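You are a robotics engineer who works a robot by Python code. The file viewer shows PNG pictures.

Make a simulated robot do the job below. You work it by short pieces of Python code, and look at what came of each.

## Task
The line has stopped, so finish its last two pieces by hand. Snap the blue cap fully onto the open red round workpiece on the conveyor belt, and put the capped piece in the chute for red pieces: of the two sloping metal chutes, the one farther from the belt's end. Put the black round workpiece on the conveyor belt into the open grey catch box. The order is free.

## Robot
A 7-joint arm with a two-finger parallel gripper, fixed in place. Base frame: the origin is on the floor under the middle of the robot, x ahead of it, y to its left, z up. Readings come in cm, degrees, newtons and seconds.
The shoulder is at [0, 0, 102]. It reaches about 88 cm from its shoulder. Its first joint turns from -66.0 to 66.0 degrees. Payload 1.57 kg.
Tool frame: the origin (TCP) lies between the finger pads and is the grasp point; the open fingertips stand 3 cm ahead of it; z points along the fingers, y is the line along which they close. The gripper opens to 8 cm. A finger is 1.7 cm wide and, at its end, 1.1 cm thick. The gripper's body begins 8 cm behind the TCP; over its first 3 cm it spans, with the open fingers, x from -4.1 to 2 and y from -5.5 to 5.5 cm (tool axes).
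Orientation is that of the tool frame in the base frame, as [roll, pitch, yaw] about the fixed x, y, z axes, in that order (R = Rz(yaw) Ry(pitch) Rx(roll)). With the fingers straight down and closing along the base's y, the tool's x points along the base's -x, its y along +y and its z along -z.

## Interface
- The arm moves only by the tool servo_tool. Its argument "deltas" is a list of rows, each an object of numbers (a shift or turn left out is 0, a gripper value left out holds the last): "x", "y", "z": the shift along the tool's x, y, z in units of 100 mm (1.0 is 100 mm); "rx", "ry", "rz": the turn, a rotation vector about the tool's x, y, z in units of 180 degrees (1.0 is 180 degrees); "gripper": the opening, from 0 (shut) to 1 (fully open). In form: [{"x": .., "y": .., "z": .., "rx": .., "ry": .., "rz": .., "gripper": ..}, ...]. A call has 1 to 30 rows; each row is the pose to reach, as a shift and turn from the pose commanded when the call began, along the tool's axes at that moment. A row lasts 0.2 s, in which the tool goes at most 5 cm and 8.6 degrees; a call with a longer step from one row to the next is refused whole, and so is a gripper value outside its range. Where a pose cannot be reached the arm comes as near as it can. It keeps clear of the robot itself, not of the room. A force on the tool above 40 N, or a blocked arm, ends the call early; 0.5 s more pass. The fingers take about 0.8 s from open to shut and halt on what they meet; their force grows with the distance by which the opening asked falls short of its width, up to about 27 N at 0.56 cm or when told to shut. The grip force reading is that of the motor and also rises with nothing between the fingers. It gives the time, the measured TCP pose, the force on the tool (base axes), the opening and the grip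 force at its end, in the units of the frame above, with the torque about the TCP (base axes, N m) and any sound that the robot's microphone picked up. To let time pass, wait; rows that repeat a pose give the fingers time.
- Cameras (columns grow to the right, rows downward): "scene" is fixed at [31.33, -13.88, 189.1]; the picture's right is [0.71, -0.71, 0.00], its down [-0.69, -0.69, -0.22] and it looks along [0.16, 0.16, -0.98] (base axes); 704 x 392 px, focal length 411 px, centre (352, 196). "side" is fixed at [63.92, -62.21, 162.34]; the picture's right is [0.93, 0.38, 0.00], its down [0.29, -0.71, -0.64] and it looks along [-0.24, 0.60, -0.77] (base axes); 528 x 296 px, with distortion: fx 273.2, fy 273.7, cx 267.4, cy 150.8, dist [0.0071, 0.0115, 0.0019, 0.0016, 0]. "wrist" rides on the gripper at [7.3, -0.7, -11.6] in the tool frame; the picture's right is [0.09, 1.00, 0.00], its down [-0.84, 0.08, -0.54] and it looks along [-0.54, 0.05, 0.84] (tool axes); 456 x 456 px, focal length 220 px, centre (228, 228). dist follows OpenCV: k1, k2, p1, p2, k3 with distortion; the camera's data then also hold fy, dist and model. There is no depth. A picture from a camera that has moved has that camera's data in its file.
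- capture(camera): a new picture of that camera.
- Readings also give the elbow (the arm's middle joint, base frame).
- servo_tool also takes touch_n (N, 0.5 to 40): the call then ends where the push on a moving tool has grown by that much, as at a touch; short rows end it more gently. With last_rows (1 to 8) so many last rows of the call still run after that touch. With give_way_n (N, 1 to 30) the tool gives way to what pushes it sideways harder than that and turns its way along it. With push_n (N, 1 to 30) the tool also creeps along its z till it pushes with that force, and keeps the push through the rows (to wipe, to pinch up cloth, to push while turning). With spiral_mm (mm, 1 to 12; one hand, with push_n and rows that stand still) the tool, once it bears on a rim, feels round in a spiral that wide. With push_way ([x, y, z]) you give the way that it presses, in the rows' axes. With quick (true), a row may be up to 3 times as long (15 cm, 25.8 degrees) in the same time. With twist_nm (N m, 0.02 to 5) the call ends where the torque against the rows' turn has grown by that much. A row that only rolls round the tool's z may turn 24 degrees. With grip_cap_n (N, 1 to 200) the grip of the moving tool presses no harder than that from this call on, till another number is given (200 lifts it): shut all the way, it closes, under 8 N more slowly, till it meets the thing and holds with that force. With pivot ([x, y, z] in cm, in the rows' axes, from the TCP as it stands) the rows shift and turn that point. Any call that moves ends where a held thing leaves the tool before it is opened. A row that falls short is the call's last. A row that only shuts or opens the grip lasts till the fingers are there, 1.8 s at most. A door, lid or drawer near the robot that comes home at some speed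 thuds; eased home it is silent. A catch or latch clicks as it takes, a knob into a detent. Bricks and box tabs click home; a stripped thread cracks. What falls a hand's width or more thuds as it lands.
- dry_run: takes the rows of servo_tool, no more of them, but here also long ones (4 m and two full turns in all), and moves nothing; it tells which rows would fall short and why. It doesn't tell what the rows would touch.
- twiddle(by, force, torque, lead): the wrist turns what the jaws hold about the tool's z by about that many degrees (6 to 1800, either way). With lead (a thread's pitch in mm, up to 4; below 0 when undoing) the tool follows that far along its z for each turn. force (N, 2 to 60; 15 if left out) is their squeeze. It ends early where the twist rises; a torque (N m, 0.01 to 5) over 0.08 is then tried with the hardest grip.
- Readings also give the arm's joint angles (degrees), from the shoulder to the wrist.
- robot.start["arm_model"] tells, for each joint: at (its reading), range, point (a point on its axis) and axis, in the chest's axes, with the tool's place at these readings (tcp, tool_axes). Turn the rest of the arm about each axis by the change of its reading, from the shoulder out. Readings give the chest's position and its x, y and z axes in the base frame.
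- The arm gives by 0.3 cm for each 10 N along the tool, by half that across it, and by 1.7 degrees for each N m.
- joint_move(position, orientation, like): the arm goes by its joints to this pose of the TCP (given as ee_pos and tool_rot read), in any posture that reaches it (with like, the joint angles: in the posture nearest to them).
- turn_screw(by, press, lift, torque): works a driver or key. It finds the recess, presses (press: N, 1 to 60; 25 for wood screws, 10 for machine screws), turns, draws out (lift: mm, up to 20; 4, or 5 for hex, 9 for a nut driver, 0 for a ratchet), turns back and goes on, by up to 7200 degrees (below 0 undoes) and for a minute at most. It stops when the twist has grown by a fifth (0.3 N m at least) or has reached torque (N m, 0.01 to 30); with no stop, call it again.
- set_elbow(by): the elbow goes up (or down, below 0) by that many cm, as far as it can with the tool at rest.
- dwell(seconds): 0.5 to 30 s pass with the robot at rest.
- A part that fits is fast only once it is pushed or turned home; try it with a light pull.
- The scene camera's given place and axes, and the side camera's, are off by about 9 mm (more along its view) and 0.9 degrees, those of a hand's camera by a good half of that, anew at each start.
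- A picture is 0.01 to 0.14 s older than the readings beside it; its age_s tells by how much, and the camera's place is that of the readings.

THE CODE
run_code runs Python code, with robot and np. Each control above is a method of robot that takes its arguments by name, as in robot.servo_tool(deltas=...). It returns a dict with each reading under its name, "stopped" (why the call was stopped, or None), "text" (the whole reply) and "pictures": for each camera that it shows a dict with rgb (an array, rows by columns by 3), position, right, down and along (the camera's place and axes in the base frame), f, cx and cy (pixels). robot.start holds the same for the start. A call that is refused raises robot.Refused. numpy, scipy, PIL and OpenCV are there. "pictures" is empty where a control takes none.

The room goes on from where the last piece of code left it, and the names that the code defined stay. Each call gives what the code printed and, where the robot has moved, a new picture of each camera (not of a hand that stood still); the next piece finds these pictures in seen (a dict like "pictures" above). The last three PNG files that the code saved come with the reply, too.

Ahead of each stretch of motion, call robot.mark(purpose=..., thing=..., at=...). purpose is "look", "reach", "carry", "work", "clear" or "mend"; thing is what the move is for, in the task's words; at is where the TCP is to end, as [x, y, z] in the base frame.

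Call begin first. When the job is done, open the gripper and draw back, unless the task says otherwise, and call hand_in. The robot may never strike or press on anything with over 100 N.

Request:
begin()

```text
The code runs in /workdir/runs/start0.
time_s: 0.0
ee_pos: [40.95, 9.2, 114.67]
tool_rot: [179.9, 0.1, 180.0]
ft_force: [0.5, -1.1, -0.3]
moment: [-0.01, 0.02, -0.01]
gripper_width: 8.01
finger_force: 0.1
joint angles: [-12.7, 12.8, 6.2, 76.3, 0.0, 84.7, 12.7]
elbow: [12.36, 2.98, 136.65]
chest position: [-0.11, -0.02, 102.01]
chest axes: [[1.0, -0.0002, 0.0], [0.0002, 1.0, 0.0], [0.0, 0.0, 1.0]]
at 0 s; pictures: scene, wrist, side
```

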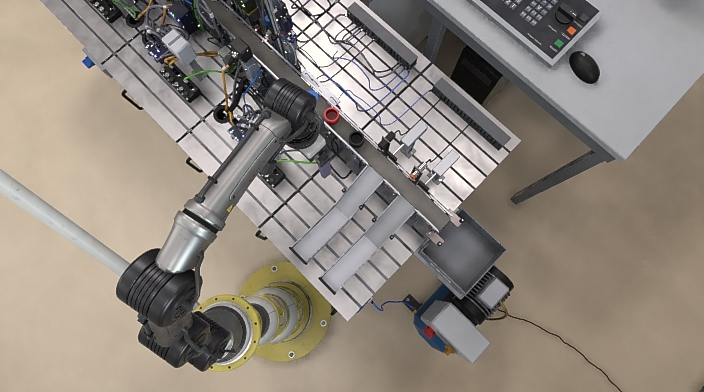

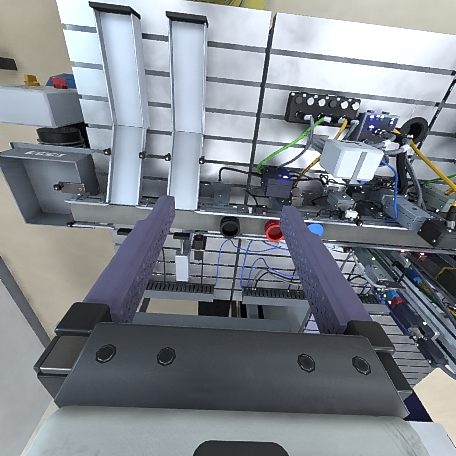

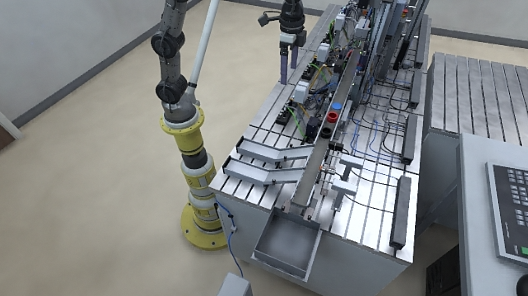

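```python
import cv2, os
from PIL import Image
print(robot.start.keys())
P=robot.start['pictures']
for k,v in P.items():
    print(k,{a:(b if a!='rgb' else b.shape) for a,b in v.items()})
print(robot.start['arm_model'])
def crop(pic,box,s,name):
    im=Image.fromarray(pic['rgb'] if isinstance(pic,dict) else pic).crop(box)
    im=im.resize((im.width*s,im.height*s),Image.BICUBIC); im.save(name)
crop(P['scene'],(270,60,530,330),4,'a.png')
crop(P['side'],(200,60,400,296),5,'b.png')
crop(P['wrist'],(0,0,456,330),3,'c.png')
```

```text
dict_keys(['stopped', 'text', 'time_s', 'ee_pos', 'tool_rot', 'ft_force', 'moment', 'gripper_width', 'finger_force', 'joint angles', 'elbow', 'chest position', 'chest axes', 'pictures', 'arm_model'])
scene {'position': array([ 31.33, -13.88, 189.1 ]), 'right': array([ 0.7065, -0.7077,  0.    ]), 'down': array([-0.6903, -0.6892, -0.2202]), 'along': array([ 0.1558,  0.1555, -0.9755]), 'f': 411.1, 'cx': 352.0, 'cy': 196.0, 'age_s': 0.109, 'rgb': (392, 704, 3)}
wrist {'position': array([ 33.61,   8.64, 126.32]), 'right': array([-0.0942,  0.9956, -0.0023]), 'down': array([0.8357, 0.0803, 0.5432]), 'along': array([ 0.5411,  0.0492, -0.8395]), 'f': 219.7, 'cx': 228.0, 'cy': 228.0, 'age_s': 0.024, 'rgb': (456, 456, 3)}
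side {'position': array([ 63.92, -62.21, 162.34]), 'right': array([0.9256, 0.3786, 0.    ]), 'down': array([ 0.2897, -0.7084, -0.6436]), 'along': array([-0.2436,  0.5957, -0.7653]), 'f': 273.2, 'cx': 267.4, 'cy': 150.8, 'fy': 273.7, 'dist': array([0.0071, 0.0115, 0.0019, 0.0016, 0.    ]), 'model': 'radial', 'age_s': 0.117, 'rgb': (296, 528, 3)}
{'at': [-12.69, 12.8, 6.19, 76.27, -0.01, 84.74, 12.71], 'range': [[-64.0, 64.0], [-84.0, 118.0], [-26.0, 95.0], [2.0, 147.0], [-164.0, 164.0], [-115.0, 115.0], [-172.0, 172.0]], 'point': [[0.0, 0.0, -11.8], [0.0, 0.0, 0.0], [3.99, 0.9, 18.02], [12.5, 2.82, 34.56], [21.79, 4.91, 36.57], [40.97, 9.23, 34.76], [40.97, 9.22, 28.16]], 'axis': [[0.0, 0.0, -1.0], [-0.2197, 0.9756, 0.0], [-0.2197, 0.9756, 0.0], [-0.2197, 0.9756, 0.0], [0.9715, 0.2188, -0.0916], [-0.2197, 0.9756, -0.0001], [0.0001, -0.0001, -1.0]], 'slides': [False, False, False, False, False, False, False], 'tcp': [40.97, 9.22, 12.66], 'tool_axes': [[-1.0, 0.0003, -0.0001], [0.0003, 1.0, -0.0001], [0.0001, -0.0001, -1.0]]}
at 0 s; pictures: a.png, b.png, c.png
```

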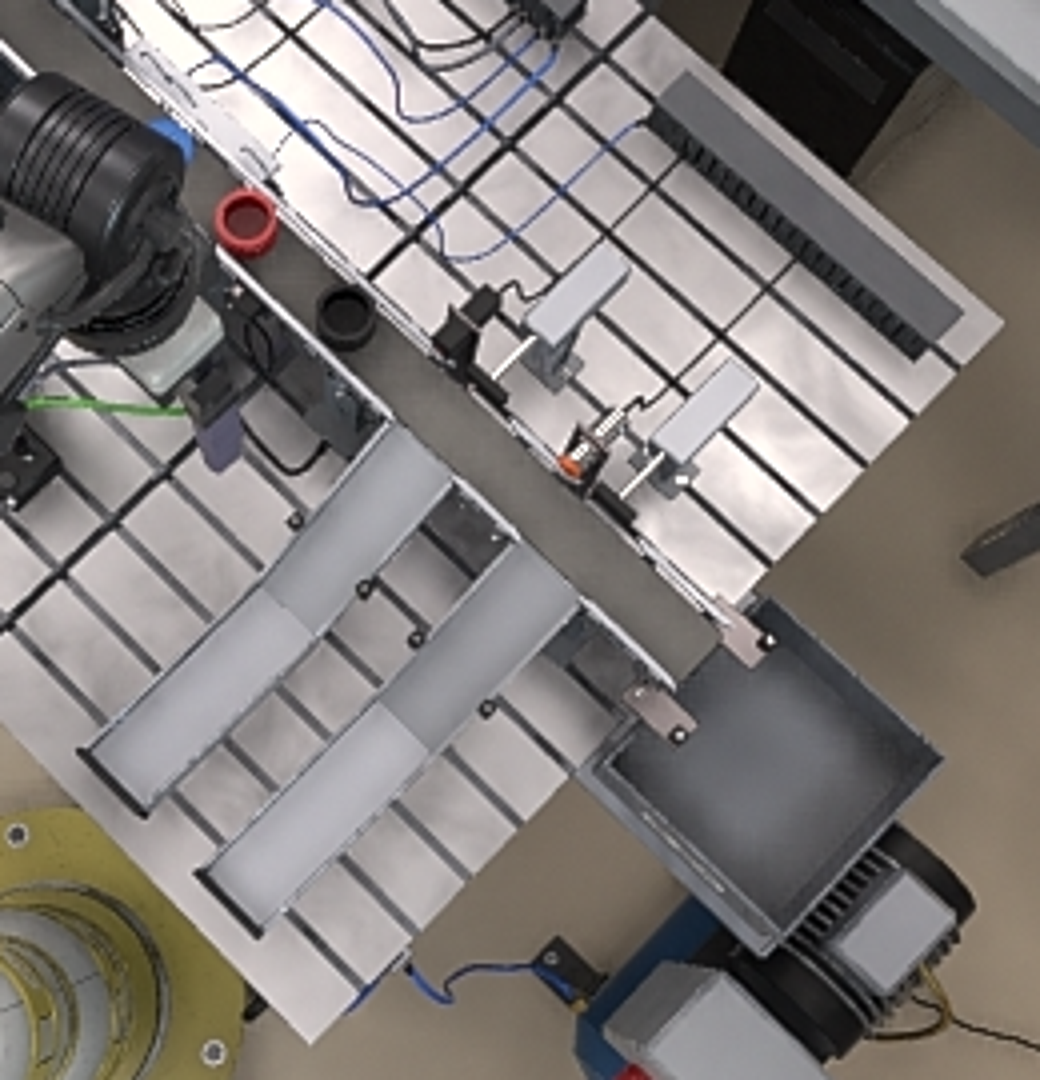

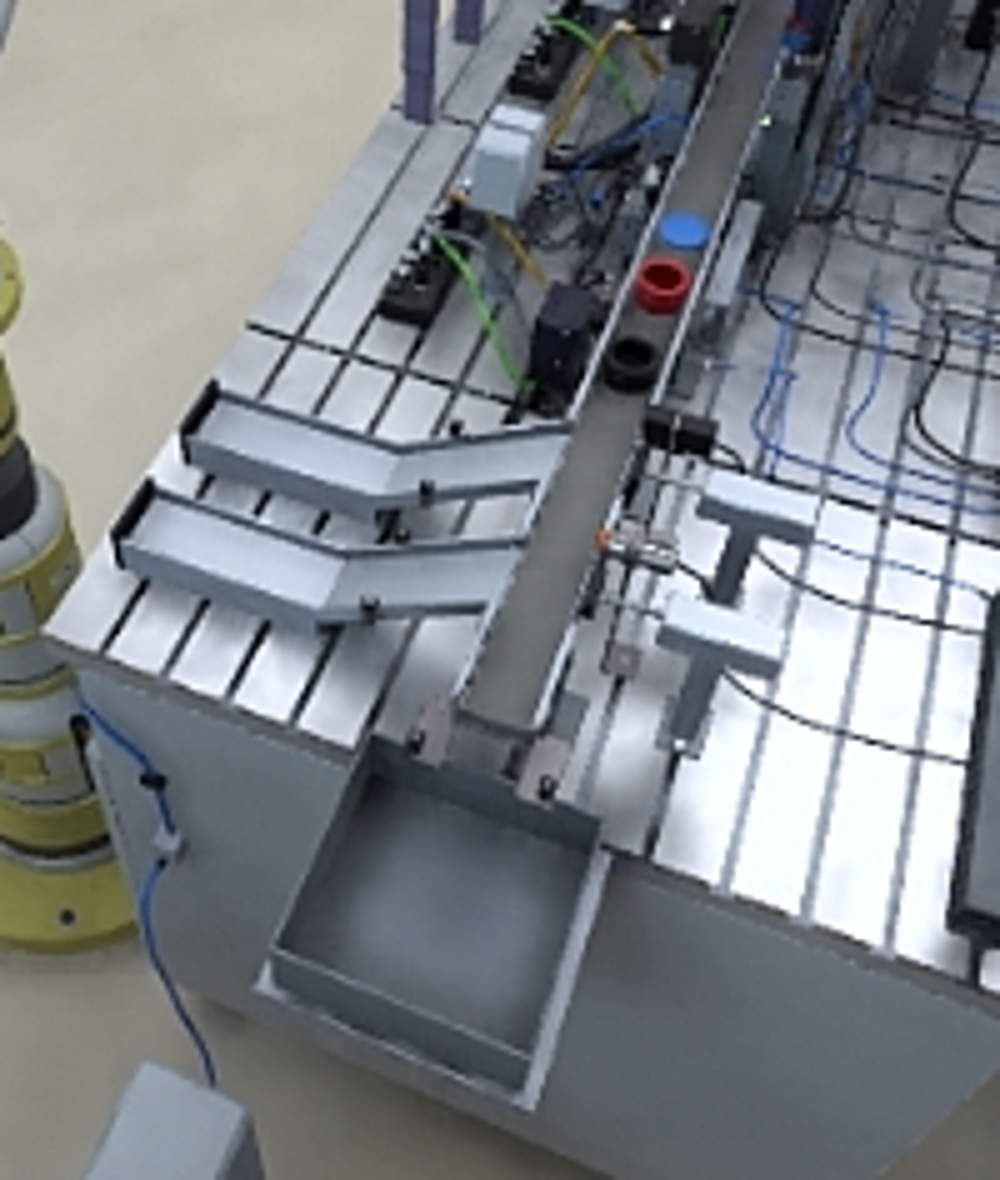

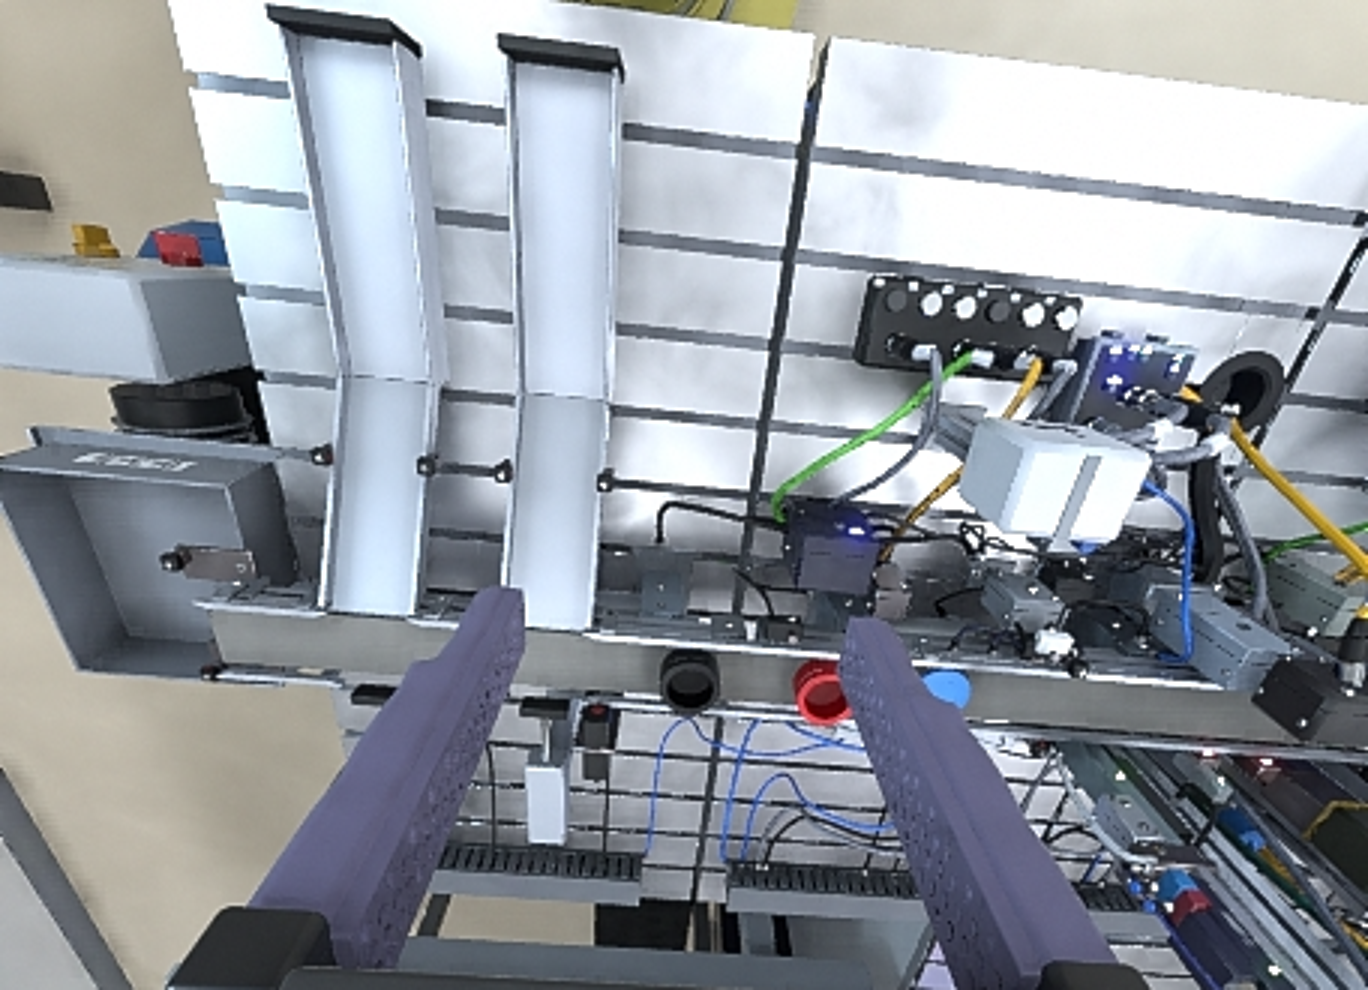

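```python
def ray(pic,u,v):
    if 'dist' in pic:
        K=np.array([[pic['f'],0,pic['cx']],[0,pic['fy'],pic['cy']],[0,0,1]])
        x,y=cv2.undistortPoints(np.array([[[u,v]]],float),K,np.array(pic['dist']))[0,0]
    else:
        x=(u-pic['cx'])/pic['f']; y=(v-pic['cy'])/pic['f']
    d=x*np.array(pic['right'])+y*np.array(pic['down'])+np.array(pic['along'])
    return np.array(pic['position'],float),d/np.linalg.norm(d)
def proj(pic,p):
    q=np.array(p,float)-pic['position']
    x,y,z=q@pic['right'],q@pic['down'],q@pic['along']
    x=x/z;y=y/z
    if 'dist' in pic:
        k1,k2,p1,p2,k3=pic['dist']; r2=x*x+y*y; g=1+k1*r2+k2*r2*r2+k3*r2**3
        x,y=x*g+2*p1*x*y+p2*(r2+2*x*x),y*g+p1*(r2+2*y*y)+2*p2*x*y
        return np.stack([x*pic['f']+pic['cx'],y*pic['fy']+pic['cy']],-1)
    return np.stack([x*pic['f']+pic['cx'],y*pic['f']+pic['cy']],-1)
def tri(obs):
    A=np.zeros((3,3));b=np.zeros(3);R=[]
    for pic,u,v in obs:
        o,d=ray(pic,u,v);M=np.eye(3)-np.outer(d,d);A+=M;b+=M@o;R.append((o,M))
    p=np.linalg.solve(A,b)
    return p.round(2),[round(float(np.linalg.norm(M@(p-o))),2) for o,M in R]
def onz(pic,u,v,z):
    o,d=ray(pic,u,v);return (o+d*(z-o[2])/d[2]).round(2)
crop(P['scene'],(300,80,380,160),12,'a.png')
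crop(P['side'],(300,90,370,160),14,'b.png')
crop(P['wrist'],(205,200,335,260),10,'c.png')
```

```text
at 0 s; pictures: a.png, b.png, c.png
```

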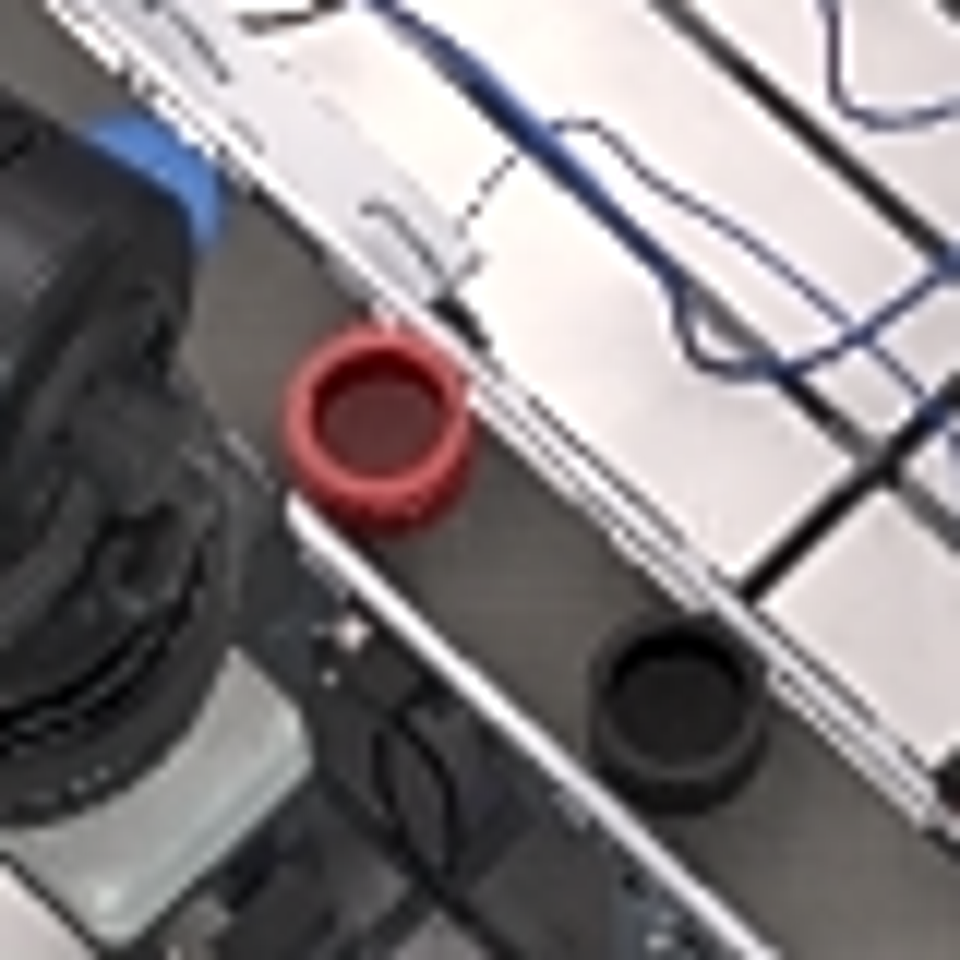

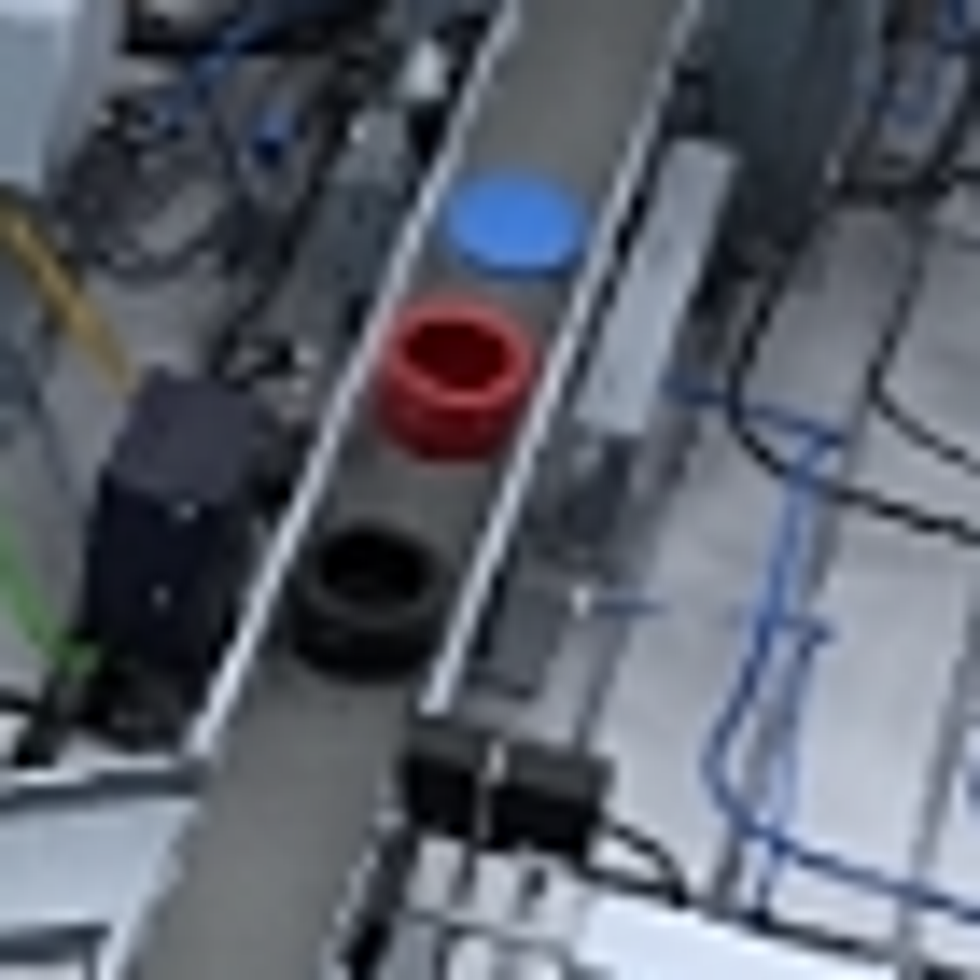

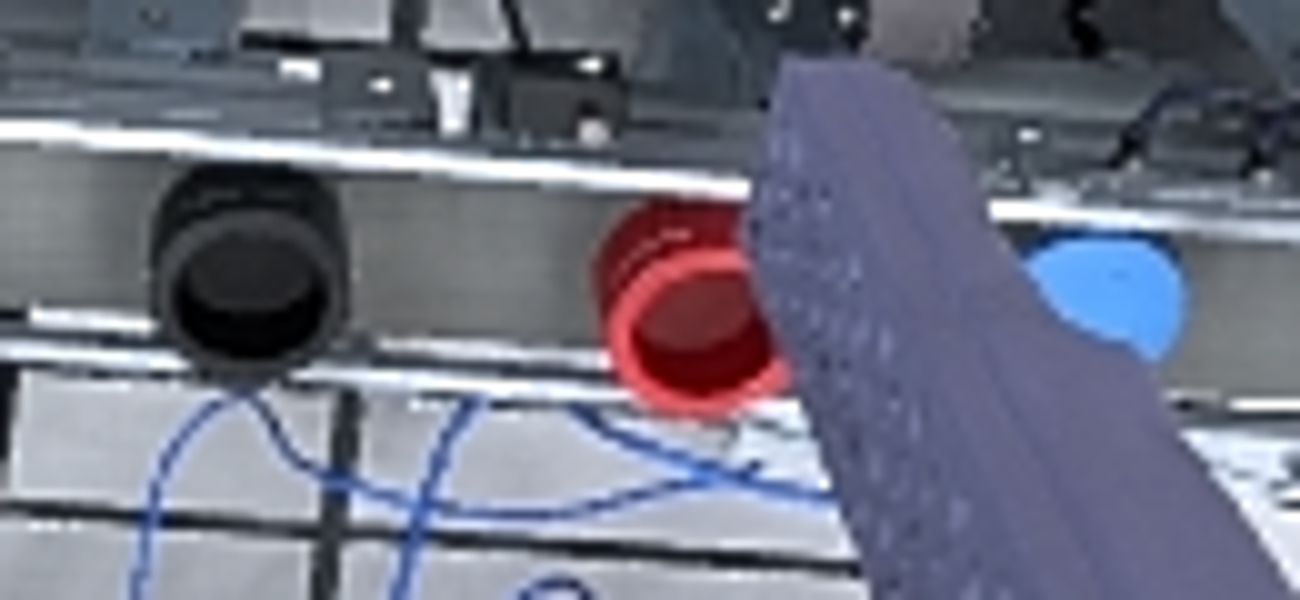

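```python
S,D,W=P['scene'],P['side'],P['wrist']
obs={
'red':[(S,300+379/12,80+412/12),(D,300+458/14,90+354/14),(W,205+705/10,200+334/10)],
'black':[(S,300+680/12,80+696/12),(D,300+374/14,90+571/14),(W,205+251/10,200+296/10)],
'cap':[(S,300+138/12,80+202/12),(D,300+515/14,90+220/14),(W,205+1100/10,200+305/10)],
'ch1_kneeL':[(S,270+262/4,60+588/4),(D,200+397/5,60+448/5),(W,611/3,399/3)],
'ch2_kneeR':[(S,270+428/4,60+753/4),(D,200+320/5,60+608/5),(W,335/3,377/3)],
'screw1':[(S,270+296/4,60+521/4),(D,200+456/5,60+427/5),(W,606/3,481/3)],
'screw2':[(S,270+365/4,60+589/4),(D,200+427/5,60+488/5),(W,502/3,471/3)],
'screw3':[(S,270+417/4,60+639/4),(D,200+402/5,60+536/5),(W,426/3,465/3)],
'screw4':[(S,270+487/4,60+709/4),(D,200+370/5,60+603/5),(W,321/3,455/3)],
'tabscrew':[(S,270+679/4,60+735/4),(D,200+417/5,60+738/5),(W,171/3,562/3)],
'ch1_endL':[(S,270+80/4,60+750/4),(D,200+215/5,60+382/5),(W,622/3,50/3)],
'ch1_endR':[(S,270+145/4,60+816/4),(D,200+183/5,60+432/5),(W,499/3,36/3)],
'ch2_endL':[(S,270+198/4,60+873/4),(D,200+150/5,60+481/5),(W,393/3,21/3)],
'ch2_endR':[(S,270+260/4,60+937/4),(D,200+113/5,60+535/5),(W,267/3,6/3)],
'box_near_far':[(S,270+776/4,60+937/4),(D,200+272/5,60+948/5)],
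'box_far_far':[(S,270+943/4,60+760/4),(D,200+530/5,60+1060/5)],
'box_far_near':[(S,270+768/4,60+595/4),(D,200+600/5,60+818/5)],
'box_near_near':[(S,270+598/4,60+762/4),(D,200+370/5,60+733/5),(W,226/3,487/3)],
'tablecorner':[(S,270+311/4,60+1043/4),(D,200+45/5,60+632/5)],
}
for k,o in obs.items(): print(k,*tri(o))
```

```text
red [57.97 20.66 89.83] [0.85, 0.46, 0.43]
black [57.89 11.44 89.97] [0.88, 0.44, 0.47]
cap [58.   29.15 87.8 ] [1.05, 0.48, 0.61]
ch1_kneeL [42.37  4.4  80.08] [1.06, 0.53, 0.58]
ch2_kneeR [ 42.5  -12.12  81.24] [1.19, 0.53, 0.75]
screw1 [46.7   4.96 83.97] [1.12, 0.42, 0.71]
screw2 [46.66 -1.54 84.14] [1.14, 0.41, 0.74]
screw3 [46.62 -6.28 84.23] [1.21, 0.56, 0.65]
screw4 [ 46.57 -12.6   84.45] [1.16, 0.51, 0.67]
tabscrew [ 53.46 -22.23  86.9 ] [1.16, 0.58, 0.59]
ch1_endL [26.2   4.65 81.35] [1.19, 0.45, 0.96]
ch1_endR [26.3  -1.41 81.61] [1.14, 0.4, 0.95]
ch2_endL [26.16 -6.55 81.4 ] [1.22, 0.51, 0.9]
ch2_endR [ 26.21 -12.34  81.8 ] [1.24, 0.58, 0.84]
box_near_far [ 49.77 -35.53  81.51] [0.89, 0.89]
box_far_far [ 65.78 -35.72  81.48] [0.93, 0.93]
box_far_near [ 65.68 -20.36  81.98] [0.99, 0.99]
box_near_near [ 49.73 -20.35  82.13] [1.21, 0.69, 0.57]
tablecorner [ 24.12 -19.36  77.25] [0.83, 0.83]
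at 0 s; pictures: none, as the robot has not moved
```

```python
crop(P['side'],(240,0,400,140),7,'a.png')
crop(P['scene'],(140,0,360,200),5,'b.png')
crop(P['wrist'],(250,80,456,330),5,'c.png')
```

```text
at 0 s; pictures: a.png, b.png, c.png
```

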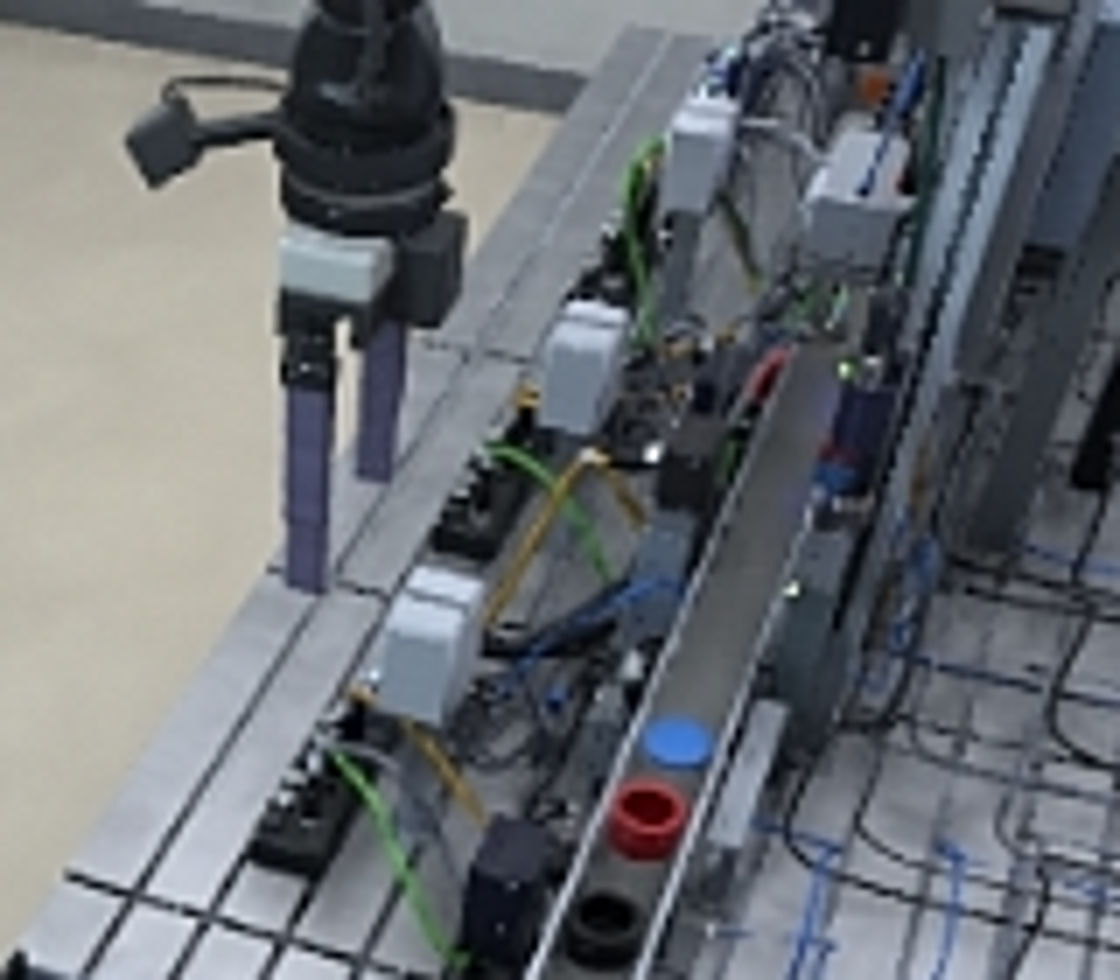

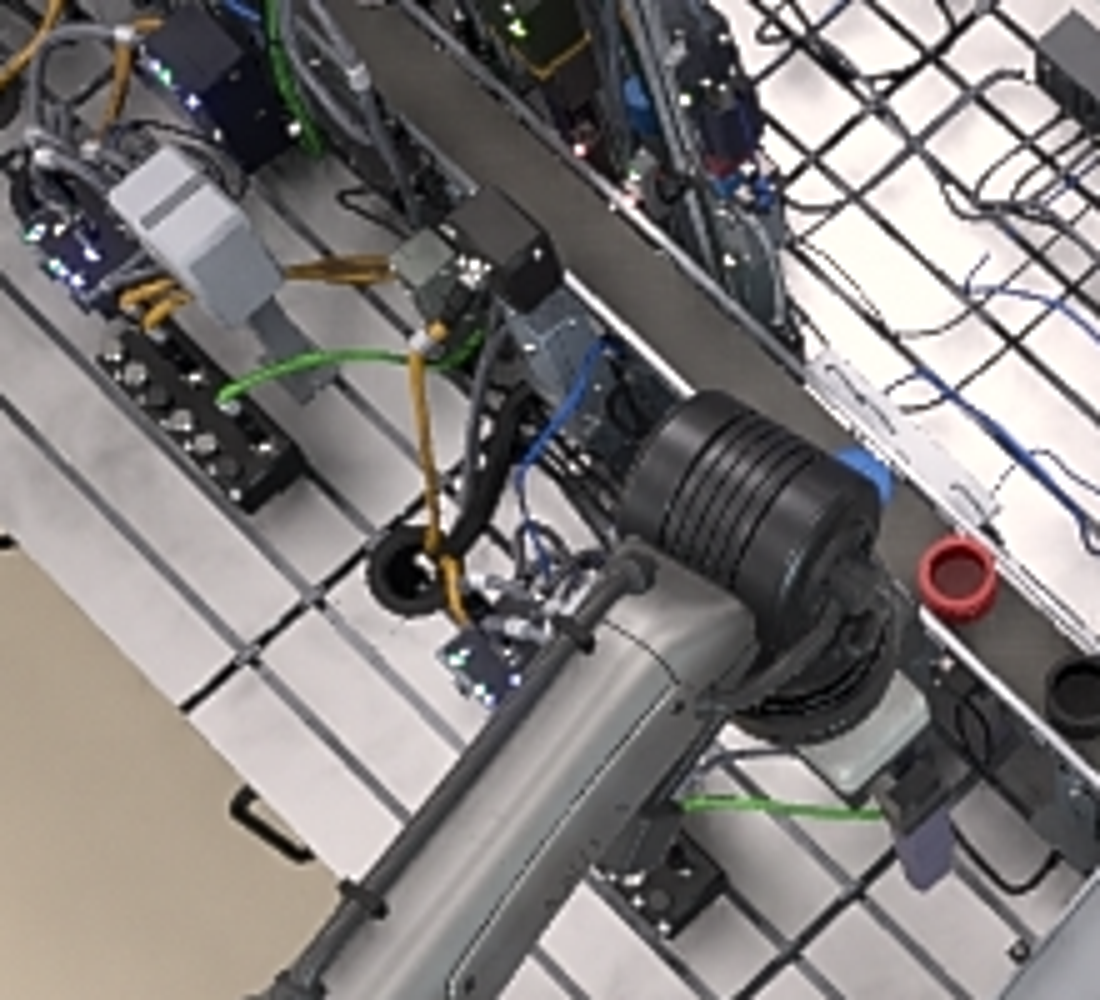

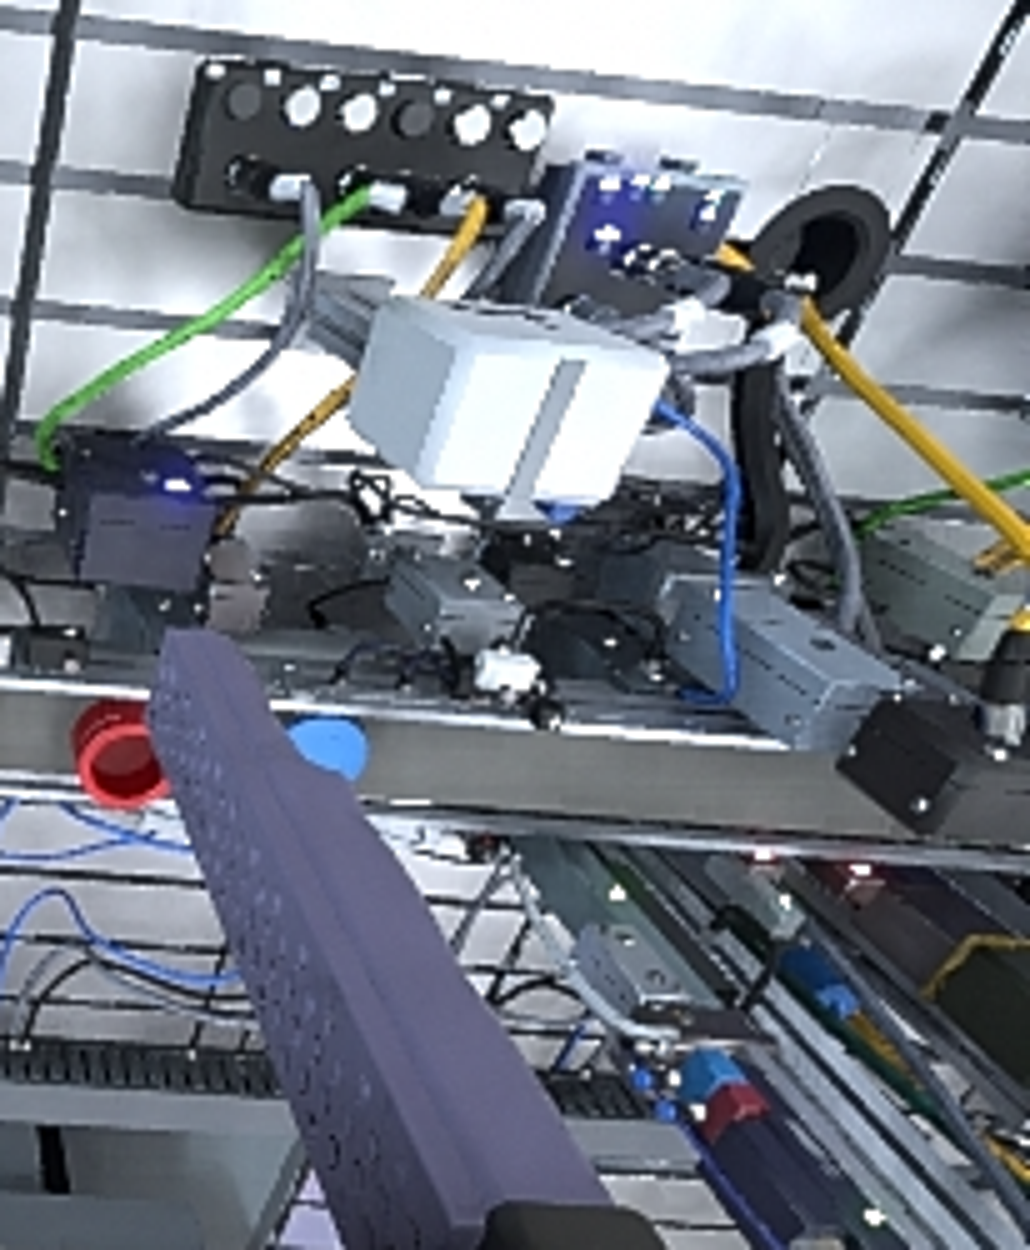

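```python
o2={
'wb_top_near_-y':[(D,240+385/7,628/7),(W,250+460/5,80+345/5)],
'wb_top_far_-y':[(D,240+447/7,645/7),(W,250+420/5,80+482/5)],
'wb_top_near_+y':[(D,240+417/7,566/7),(W,250+667/5,80+365/5)],
'wb_top_far_+y':[(D,240+482/7,578/7),(W,250+607/5,80+500/5)],
'blackbox':[(D,240+715/7,470/7),(W,250+920/5,80+830/5),(S,140+535/5,228/5)],
'bluered':[(D,240+835/7,462/7),(W,250+725/5,80+1090/5),(S,140+730/5,172/5)],
'led':[(D,240+792/7,590/7),(W,250+617/5,80+892/5)],
'darkbox':[(D,240+520/7,880/7),(W,250+82/5,80+578/5)],
}
for k,o in o2.items(): print(k,*tri(o))
print((proj(D,W['position'])-[240,0])*7)
for p in ([40.95,9.2-4.55,111.67],[40.95,9.2+4.55,111.67]): print((proj(D,p)-[240,0])*7,(proj(S,p)-[140,0])*5,proj(W,p)*3)
o,d=ray(D,240+165/7,20)
for y in (5,7,9,11): print(o+d*(y-o[1])/d[1])
```

```text
wb_top_near_-y [39.88 25.99 93.02] [0.13, 0.13]
wb_top_far_-y [43.82 26.13 93.  ] [0.11, 0.11]
wb_top_near_+y [39.82 32.2  93.18] [0.13, 0.13]
wb_top_far_+y [43.88 32.08 93.48] [0.13, 0.13]
blackbox [54.82 48.4  94.07] [0.6, 0.25, 0.69]
bluered [ 61.73  39.76 101.13] [0.29, 0.44, 0.67]
led [61.1  41.89 90.86] [0.04, 0.04]
darkbox [51.75 18.16 84.31] [0.21, 0.21]
[161.93624103 167.46875757]
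[284.01183795 568.89855891] [897.51235365 919.25890371] [494.14421571 596.077621  ]
[352.09100818 460.57871228] [737.57236257 761.8034986 ] [860.71663301 627.61110889]
[ 35.31168547   5.         129.23660057]
[ 34.46037422   7.         128.25152694]
[ 33.60906297   9.         127.26645331]
[ 32.75775172  11.         126.28137967]
at 0 s; pictures: none, as the robot has not moved
```

```python
from scipy.spatial.transform import Rotation as Rot
from scipy.interpolate import CubicSpline, PchipInterpolator
def RM(rpy): return Rot.from_euler('xyz',rpy,degrees=True).as_matrix()
R0=RM([180,0,180])
last=robot.start
cmdp=np.array(last['ee_pos'],float); cmdR=RM(last['tool_rot']); cmdg=1.0
log=[('start',last)]
def mkrows(pts,Rt=None,g=None,v=3.0,n=None,gspan=(0,1),bez=False):
    pts=np.array([cmdp]+[np.array(p,float) for p in pts])
    t=np.linspace(0,1,400)
    if bez and len(pts)>2:
        from math import comb
        m=len(pts)-1
        C=sum(comb(m,i)*(t**i*(1-t)**(m-i))[:,None]*pts[i] for i in range(m+1))
    elif len(pts)>2:
        s=np.r_[0,np.cumsum(np.linalg.norm(np.diff(pts,axis=0),axis=1))];C=PchipInterpolator(s/s[-1],pts)(t)
    else: C=pts[0]+t[:,None]*(pts[1]-pts[0])
    s=np.r_[0,np.cumsum(np.linalg.norm(np.diff(C,axis=0),axis=1))];L=s[-1]
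    rv=np.zeros(3) if Rt is None else Rot.from_matrix(cmdR.T@Rt).as_rotvec()
    if n is None: n=int(min(30,max(2,np.ceil(1.5*L/v),np.ceil(1.5*np.degrees(np.linalg.norm(rv))/7))))
    rows=[];path=[]
    for i in range(1,n+1):
        u=i/n;e=u*u*(3-2*u)
        p=np.array([np.interp(e*L,s,C[:,k]) for k in range(3)]) if L>1e-6 else pts[0]
        d=cmdR.T@(p-cmdp)/10;r=rv*e/np.pi
        row=dict(x=float(d[0]),y=float(d[1]),z=float(d[2]),rx=float(r[0]),ry=float(r[1]),rz=float(r[2]))
        if g is not None: row['gripper']=float(cmdg+(g-cmdg)*np.clip((u-gspan[0])/(gspan[1]-gspan[0]),0,1))
        rows.append(row);path.append(p)
    return rows,np.array(path)
def show(r):
    print({k:r.get(k) for k in ('stopped','time_s','ee_pos','tool_rot','ft_force','moment','gripper_width','finger_force')})
def go(pts,Rt=None,g=None,v=3.0,n=None,gspan=(0,1),bez=False,name='',hold=0,**kw):
    global cmdp,cmdR,cmdg,last
    rows,path=mkrows(pts,Rt,g,v,n,gspan,bez)
    rows+= [rows[-1]]*hold
    r=robot.servo_tool(deltas=rows,**kw); last=r; log.append((name,r))
    if r['stopped'] or 'push_n' in kw or 'give_way_n' in kw:
        cmdp=np.array(r['ee_pos'],float); cmdR=RM(r['tool_rot'])
    else:
        cmdp=np.array(pts[-1],float)
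        if Rt is not None: cmdR=Rt
    if g is not None: cmdg=g
    print(r['text']); return r
tg=[58.0,29.0,99.0]
rows,path=mkrows([[56,27,110],tg],R0,0.72,v=4,bez=True)
print(path.round(1)); print(robot.dry_run(deltas=rows)['text'])
robot.mark(purpose='reach',thing='blue cap',at=tg)
r=go([[56,27,110],tg],R0,0.72,v=4,bez=True,name='hover')
print(r['pictures'].keys())
```

```text
[[ 41.3   9.7 114.5]
 [ 42.4  11.  114.2]
 [ 44.1  12.9 113.6]
 [ 46.2  15.3 112.7]
 [ 48.4  18.  111.5]
 [ 50.8  20.8 110. ]
 [ 53.1  23.5 108.1]
 [ 55.   25.7 105.9]
 [ 56.5  27.4 103.5]
 [ 57.4  28.4 101.2]
 [ 57.9  28.9  99.6]
 [ 58.   29.   99. ]]
would fall short: row 9, 10, 11, 12 (row 9: the arm is stretched; short by 2.1 cm and 0.0 degrees; no clear posture reaches the last pose from here; it does with the tool turned by [21.0, -21.0, 0.0] degrees about the base axes)
time_s: 2.6
ee_pos: [55.52, 26.31, 104.71]
tool_rot: [-180.0, 0.1, 179.9]
ft_force: [-0.6, 0.4, 0.3]
moment: [-0.02, 0.0, -0.01]
gripper_width: 6.18
finger_force: 0.1
joint angles: [-25.4, 67.3, -8.1, 15.1, -0.1, 105.8, 25.5]
elbow: [31.07, 14.66, 116.27]
out of reach, approached as far as the arm can: row 9 (row 9: the arm is stretched; short by 2.0 cm and 0.0 degrees)
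joints allow a turn about the tool's z of: [140.0, -190.0]
chest position: [-0.11, -0.02, 102.01]
chest axes: [[1.0, 0.0, 0.0], [0.0, 1.0, 0.0], [0.0, 0.0, 1.0]]
dict_keys([])
at 3 s; pictures: scene, wrist, side
```

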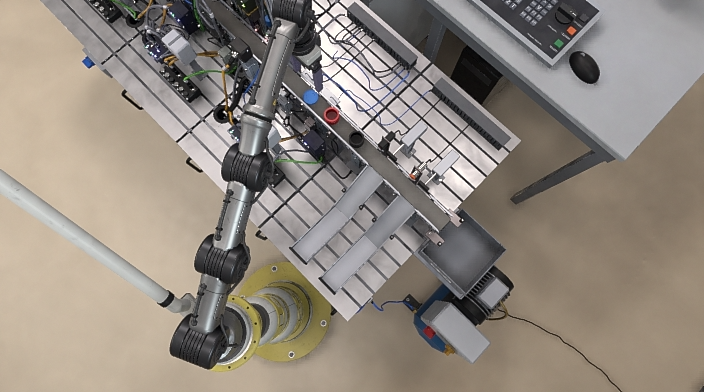

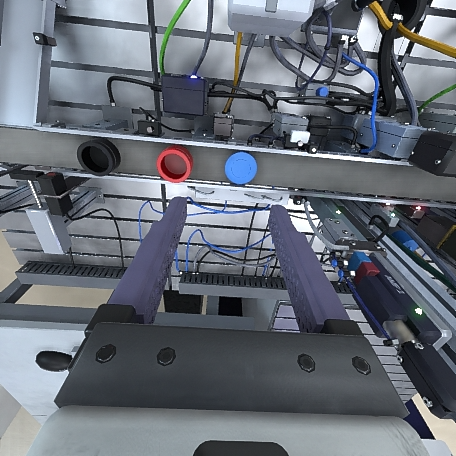

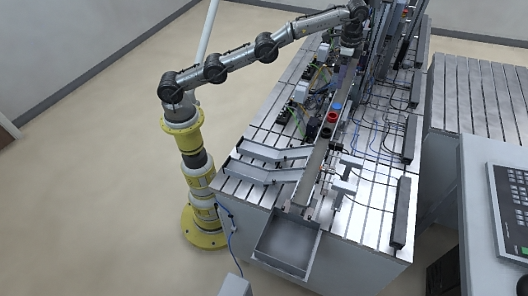

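```python
P1=dict(seen); W1=P1['wrist']
print(r['stopped'],cmdp,cmdg)
cmdp=np.array(r['ee_pos'],float); cmdR=RM(r['tool_rot']); cmdg=r['gripper_width']/8
def dry(p,Rt=R0):
    d=cmdR.T@(np.array(p,float)-cmdp)/10; rv=Rot.from_matrix(cmdR.T@Rt).as_rotvec()/np.pi
    return robot.dry_run(deltas=[dict(x=d[0],y=d[1],z=d[2],rx=rv[0],ry=rv[1],rz=rv[2])])
for z in (90,91,92,93,94,95,96): print(z,dry([58,29.15,z])['text'])
for z in (93,97,100,103): print(z,dry([58,20.7,z])['text'])
print(dry([58,29.15,90]).keys())
crop(W1,(65,120,285,215),6,'a.png')
crop(P1['scene'],(290,70,380,160),11,'b.png')
crop(W1,(0,0,456,330),3,'c.png')
print({a:b for a,b in W1.items() if a!='rgb'})
```

```text
None [58. 29. 99.] 0.72
90 every row is in reach
91 every row is in reach
92 every row is in reach
93 every row is in reach
94 every row is in reach
95 would fall short: row 1 (row 1: the arm is stretched; short by 2.4 cm and 0.0 degrees; no clear posture reaches the last pose from here; it does with the tool turned by [11.0, -11.0, 0.0] degrees about the base axes)
96 would fall short: row 1 (row 1: the arm is stretched; short by 3.5 cm and 0.0 degrees; no clear posture reaches the last pose from here; it does with the tool turned by [11.0, -11.0, 0.0] degrees about the base axes)
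93 every row is in reach
97 every row is in reach
100 every row is in reach
103 every row is in reach
dict_keys(['stopped', 'text', 'every row is in reach', 'pictures'])
{'position': array([ 48.39,  25.79, 116.39]), 'right': array([-0.0909,  0.9958, -0.0037]), 'down': array([0.8381, 0.0785, 0.54  ]), 'along': array([ 0.5379,  0.0459, -0.8417]), 'f': 219.7, 'cx': 228.0, 'cy': 228.0, 'age_s': 0.017}
at 3 s; pictures: scene, wrist, side, a.png, b.png, c.png
```

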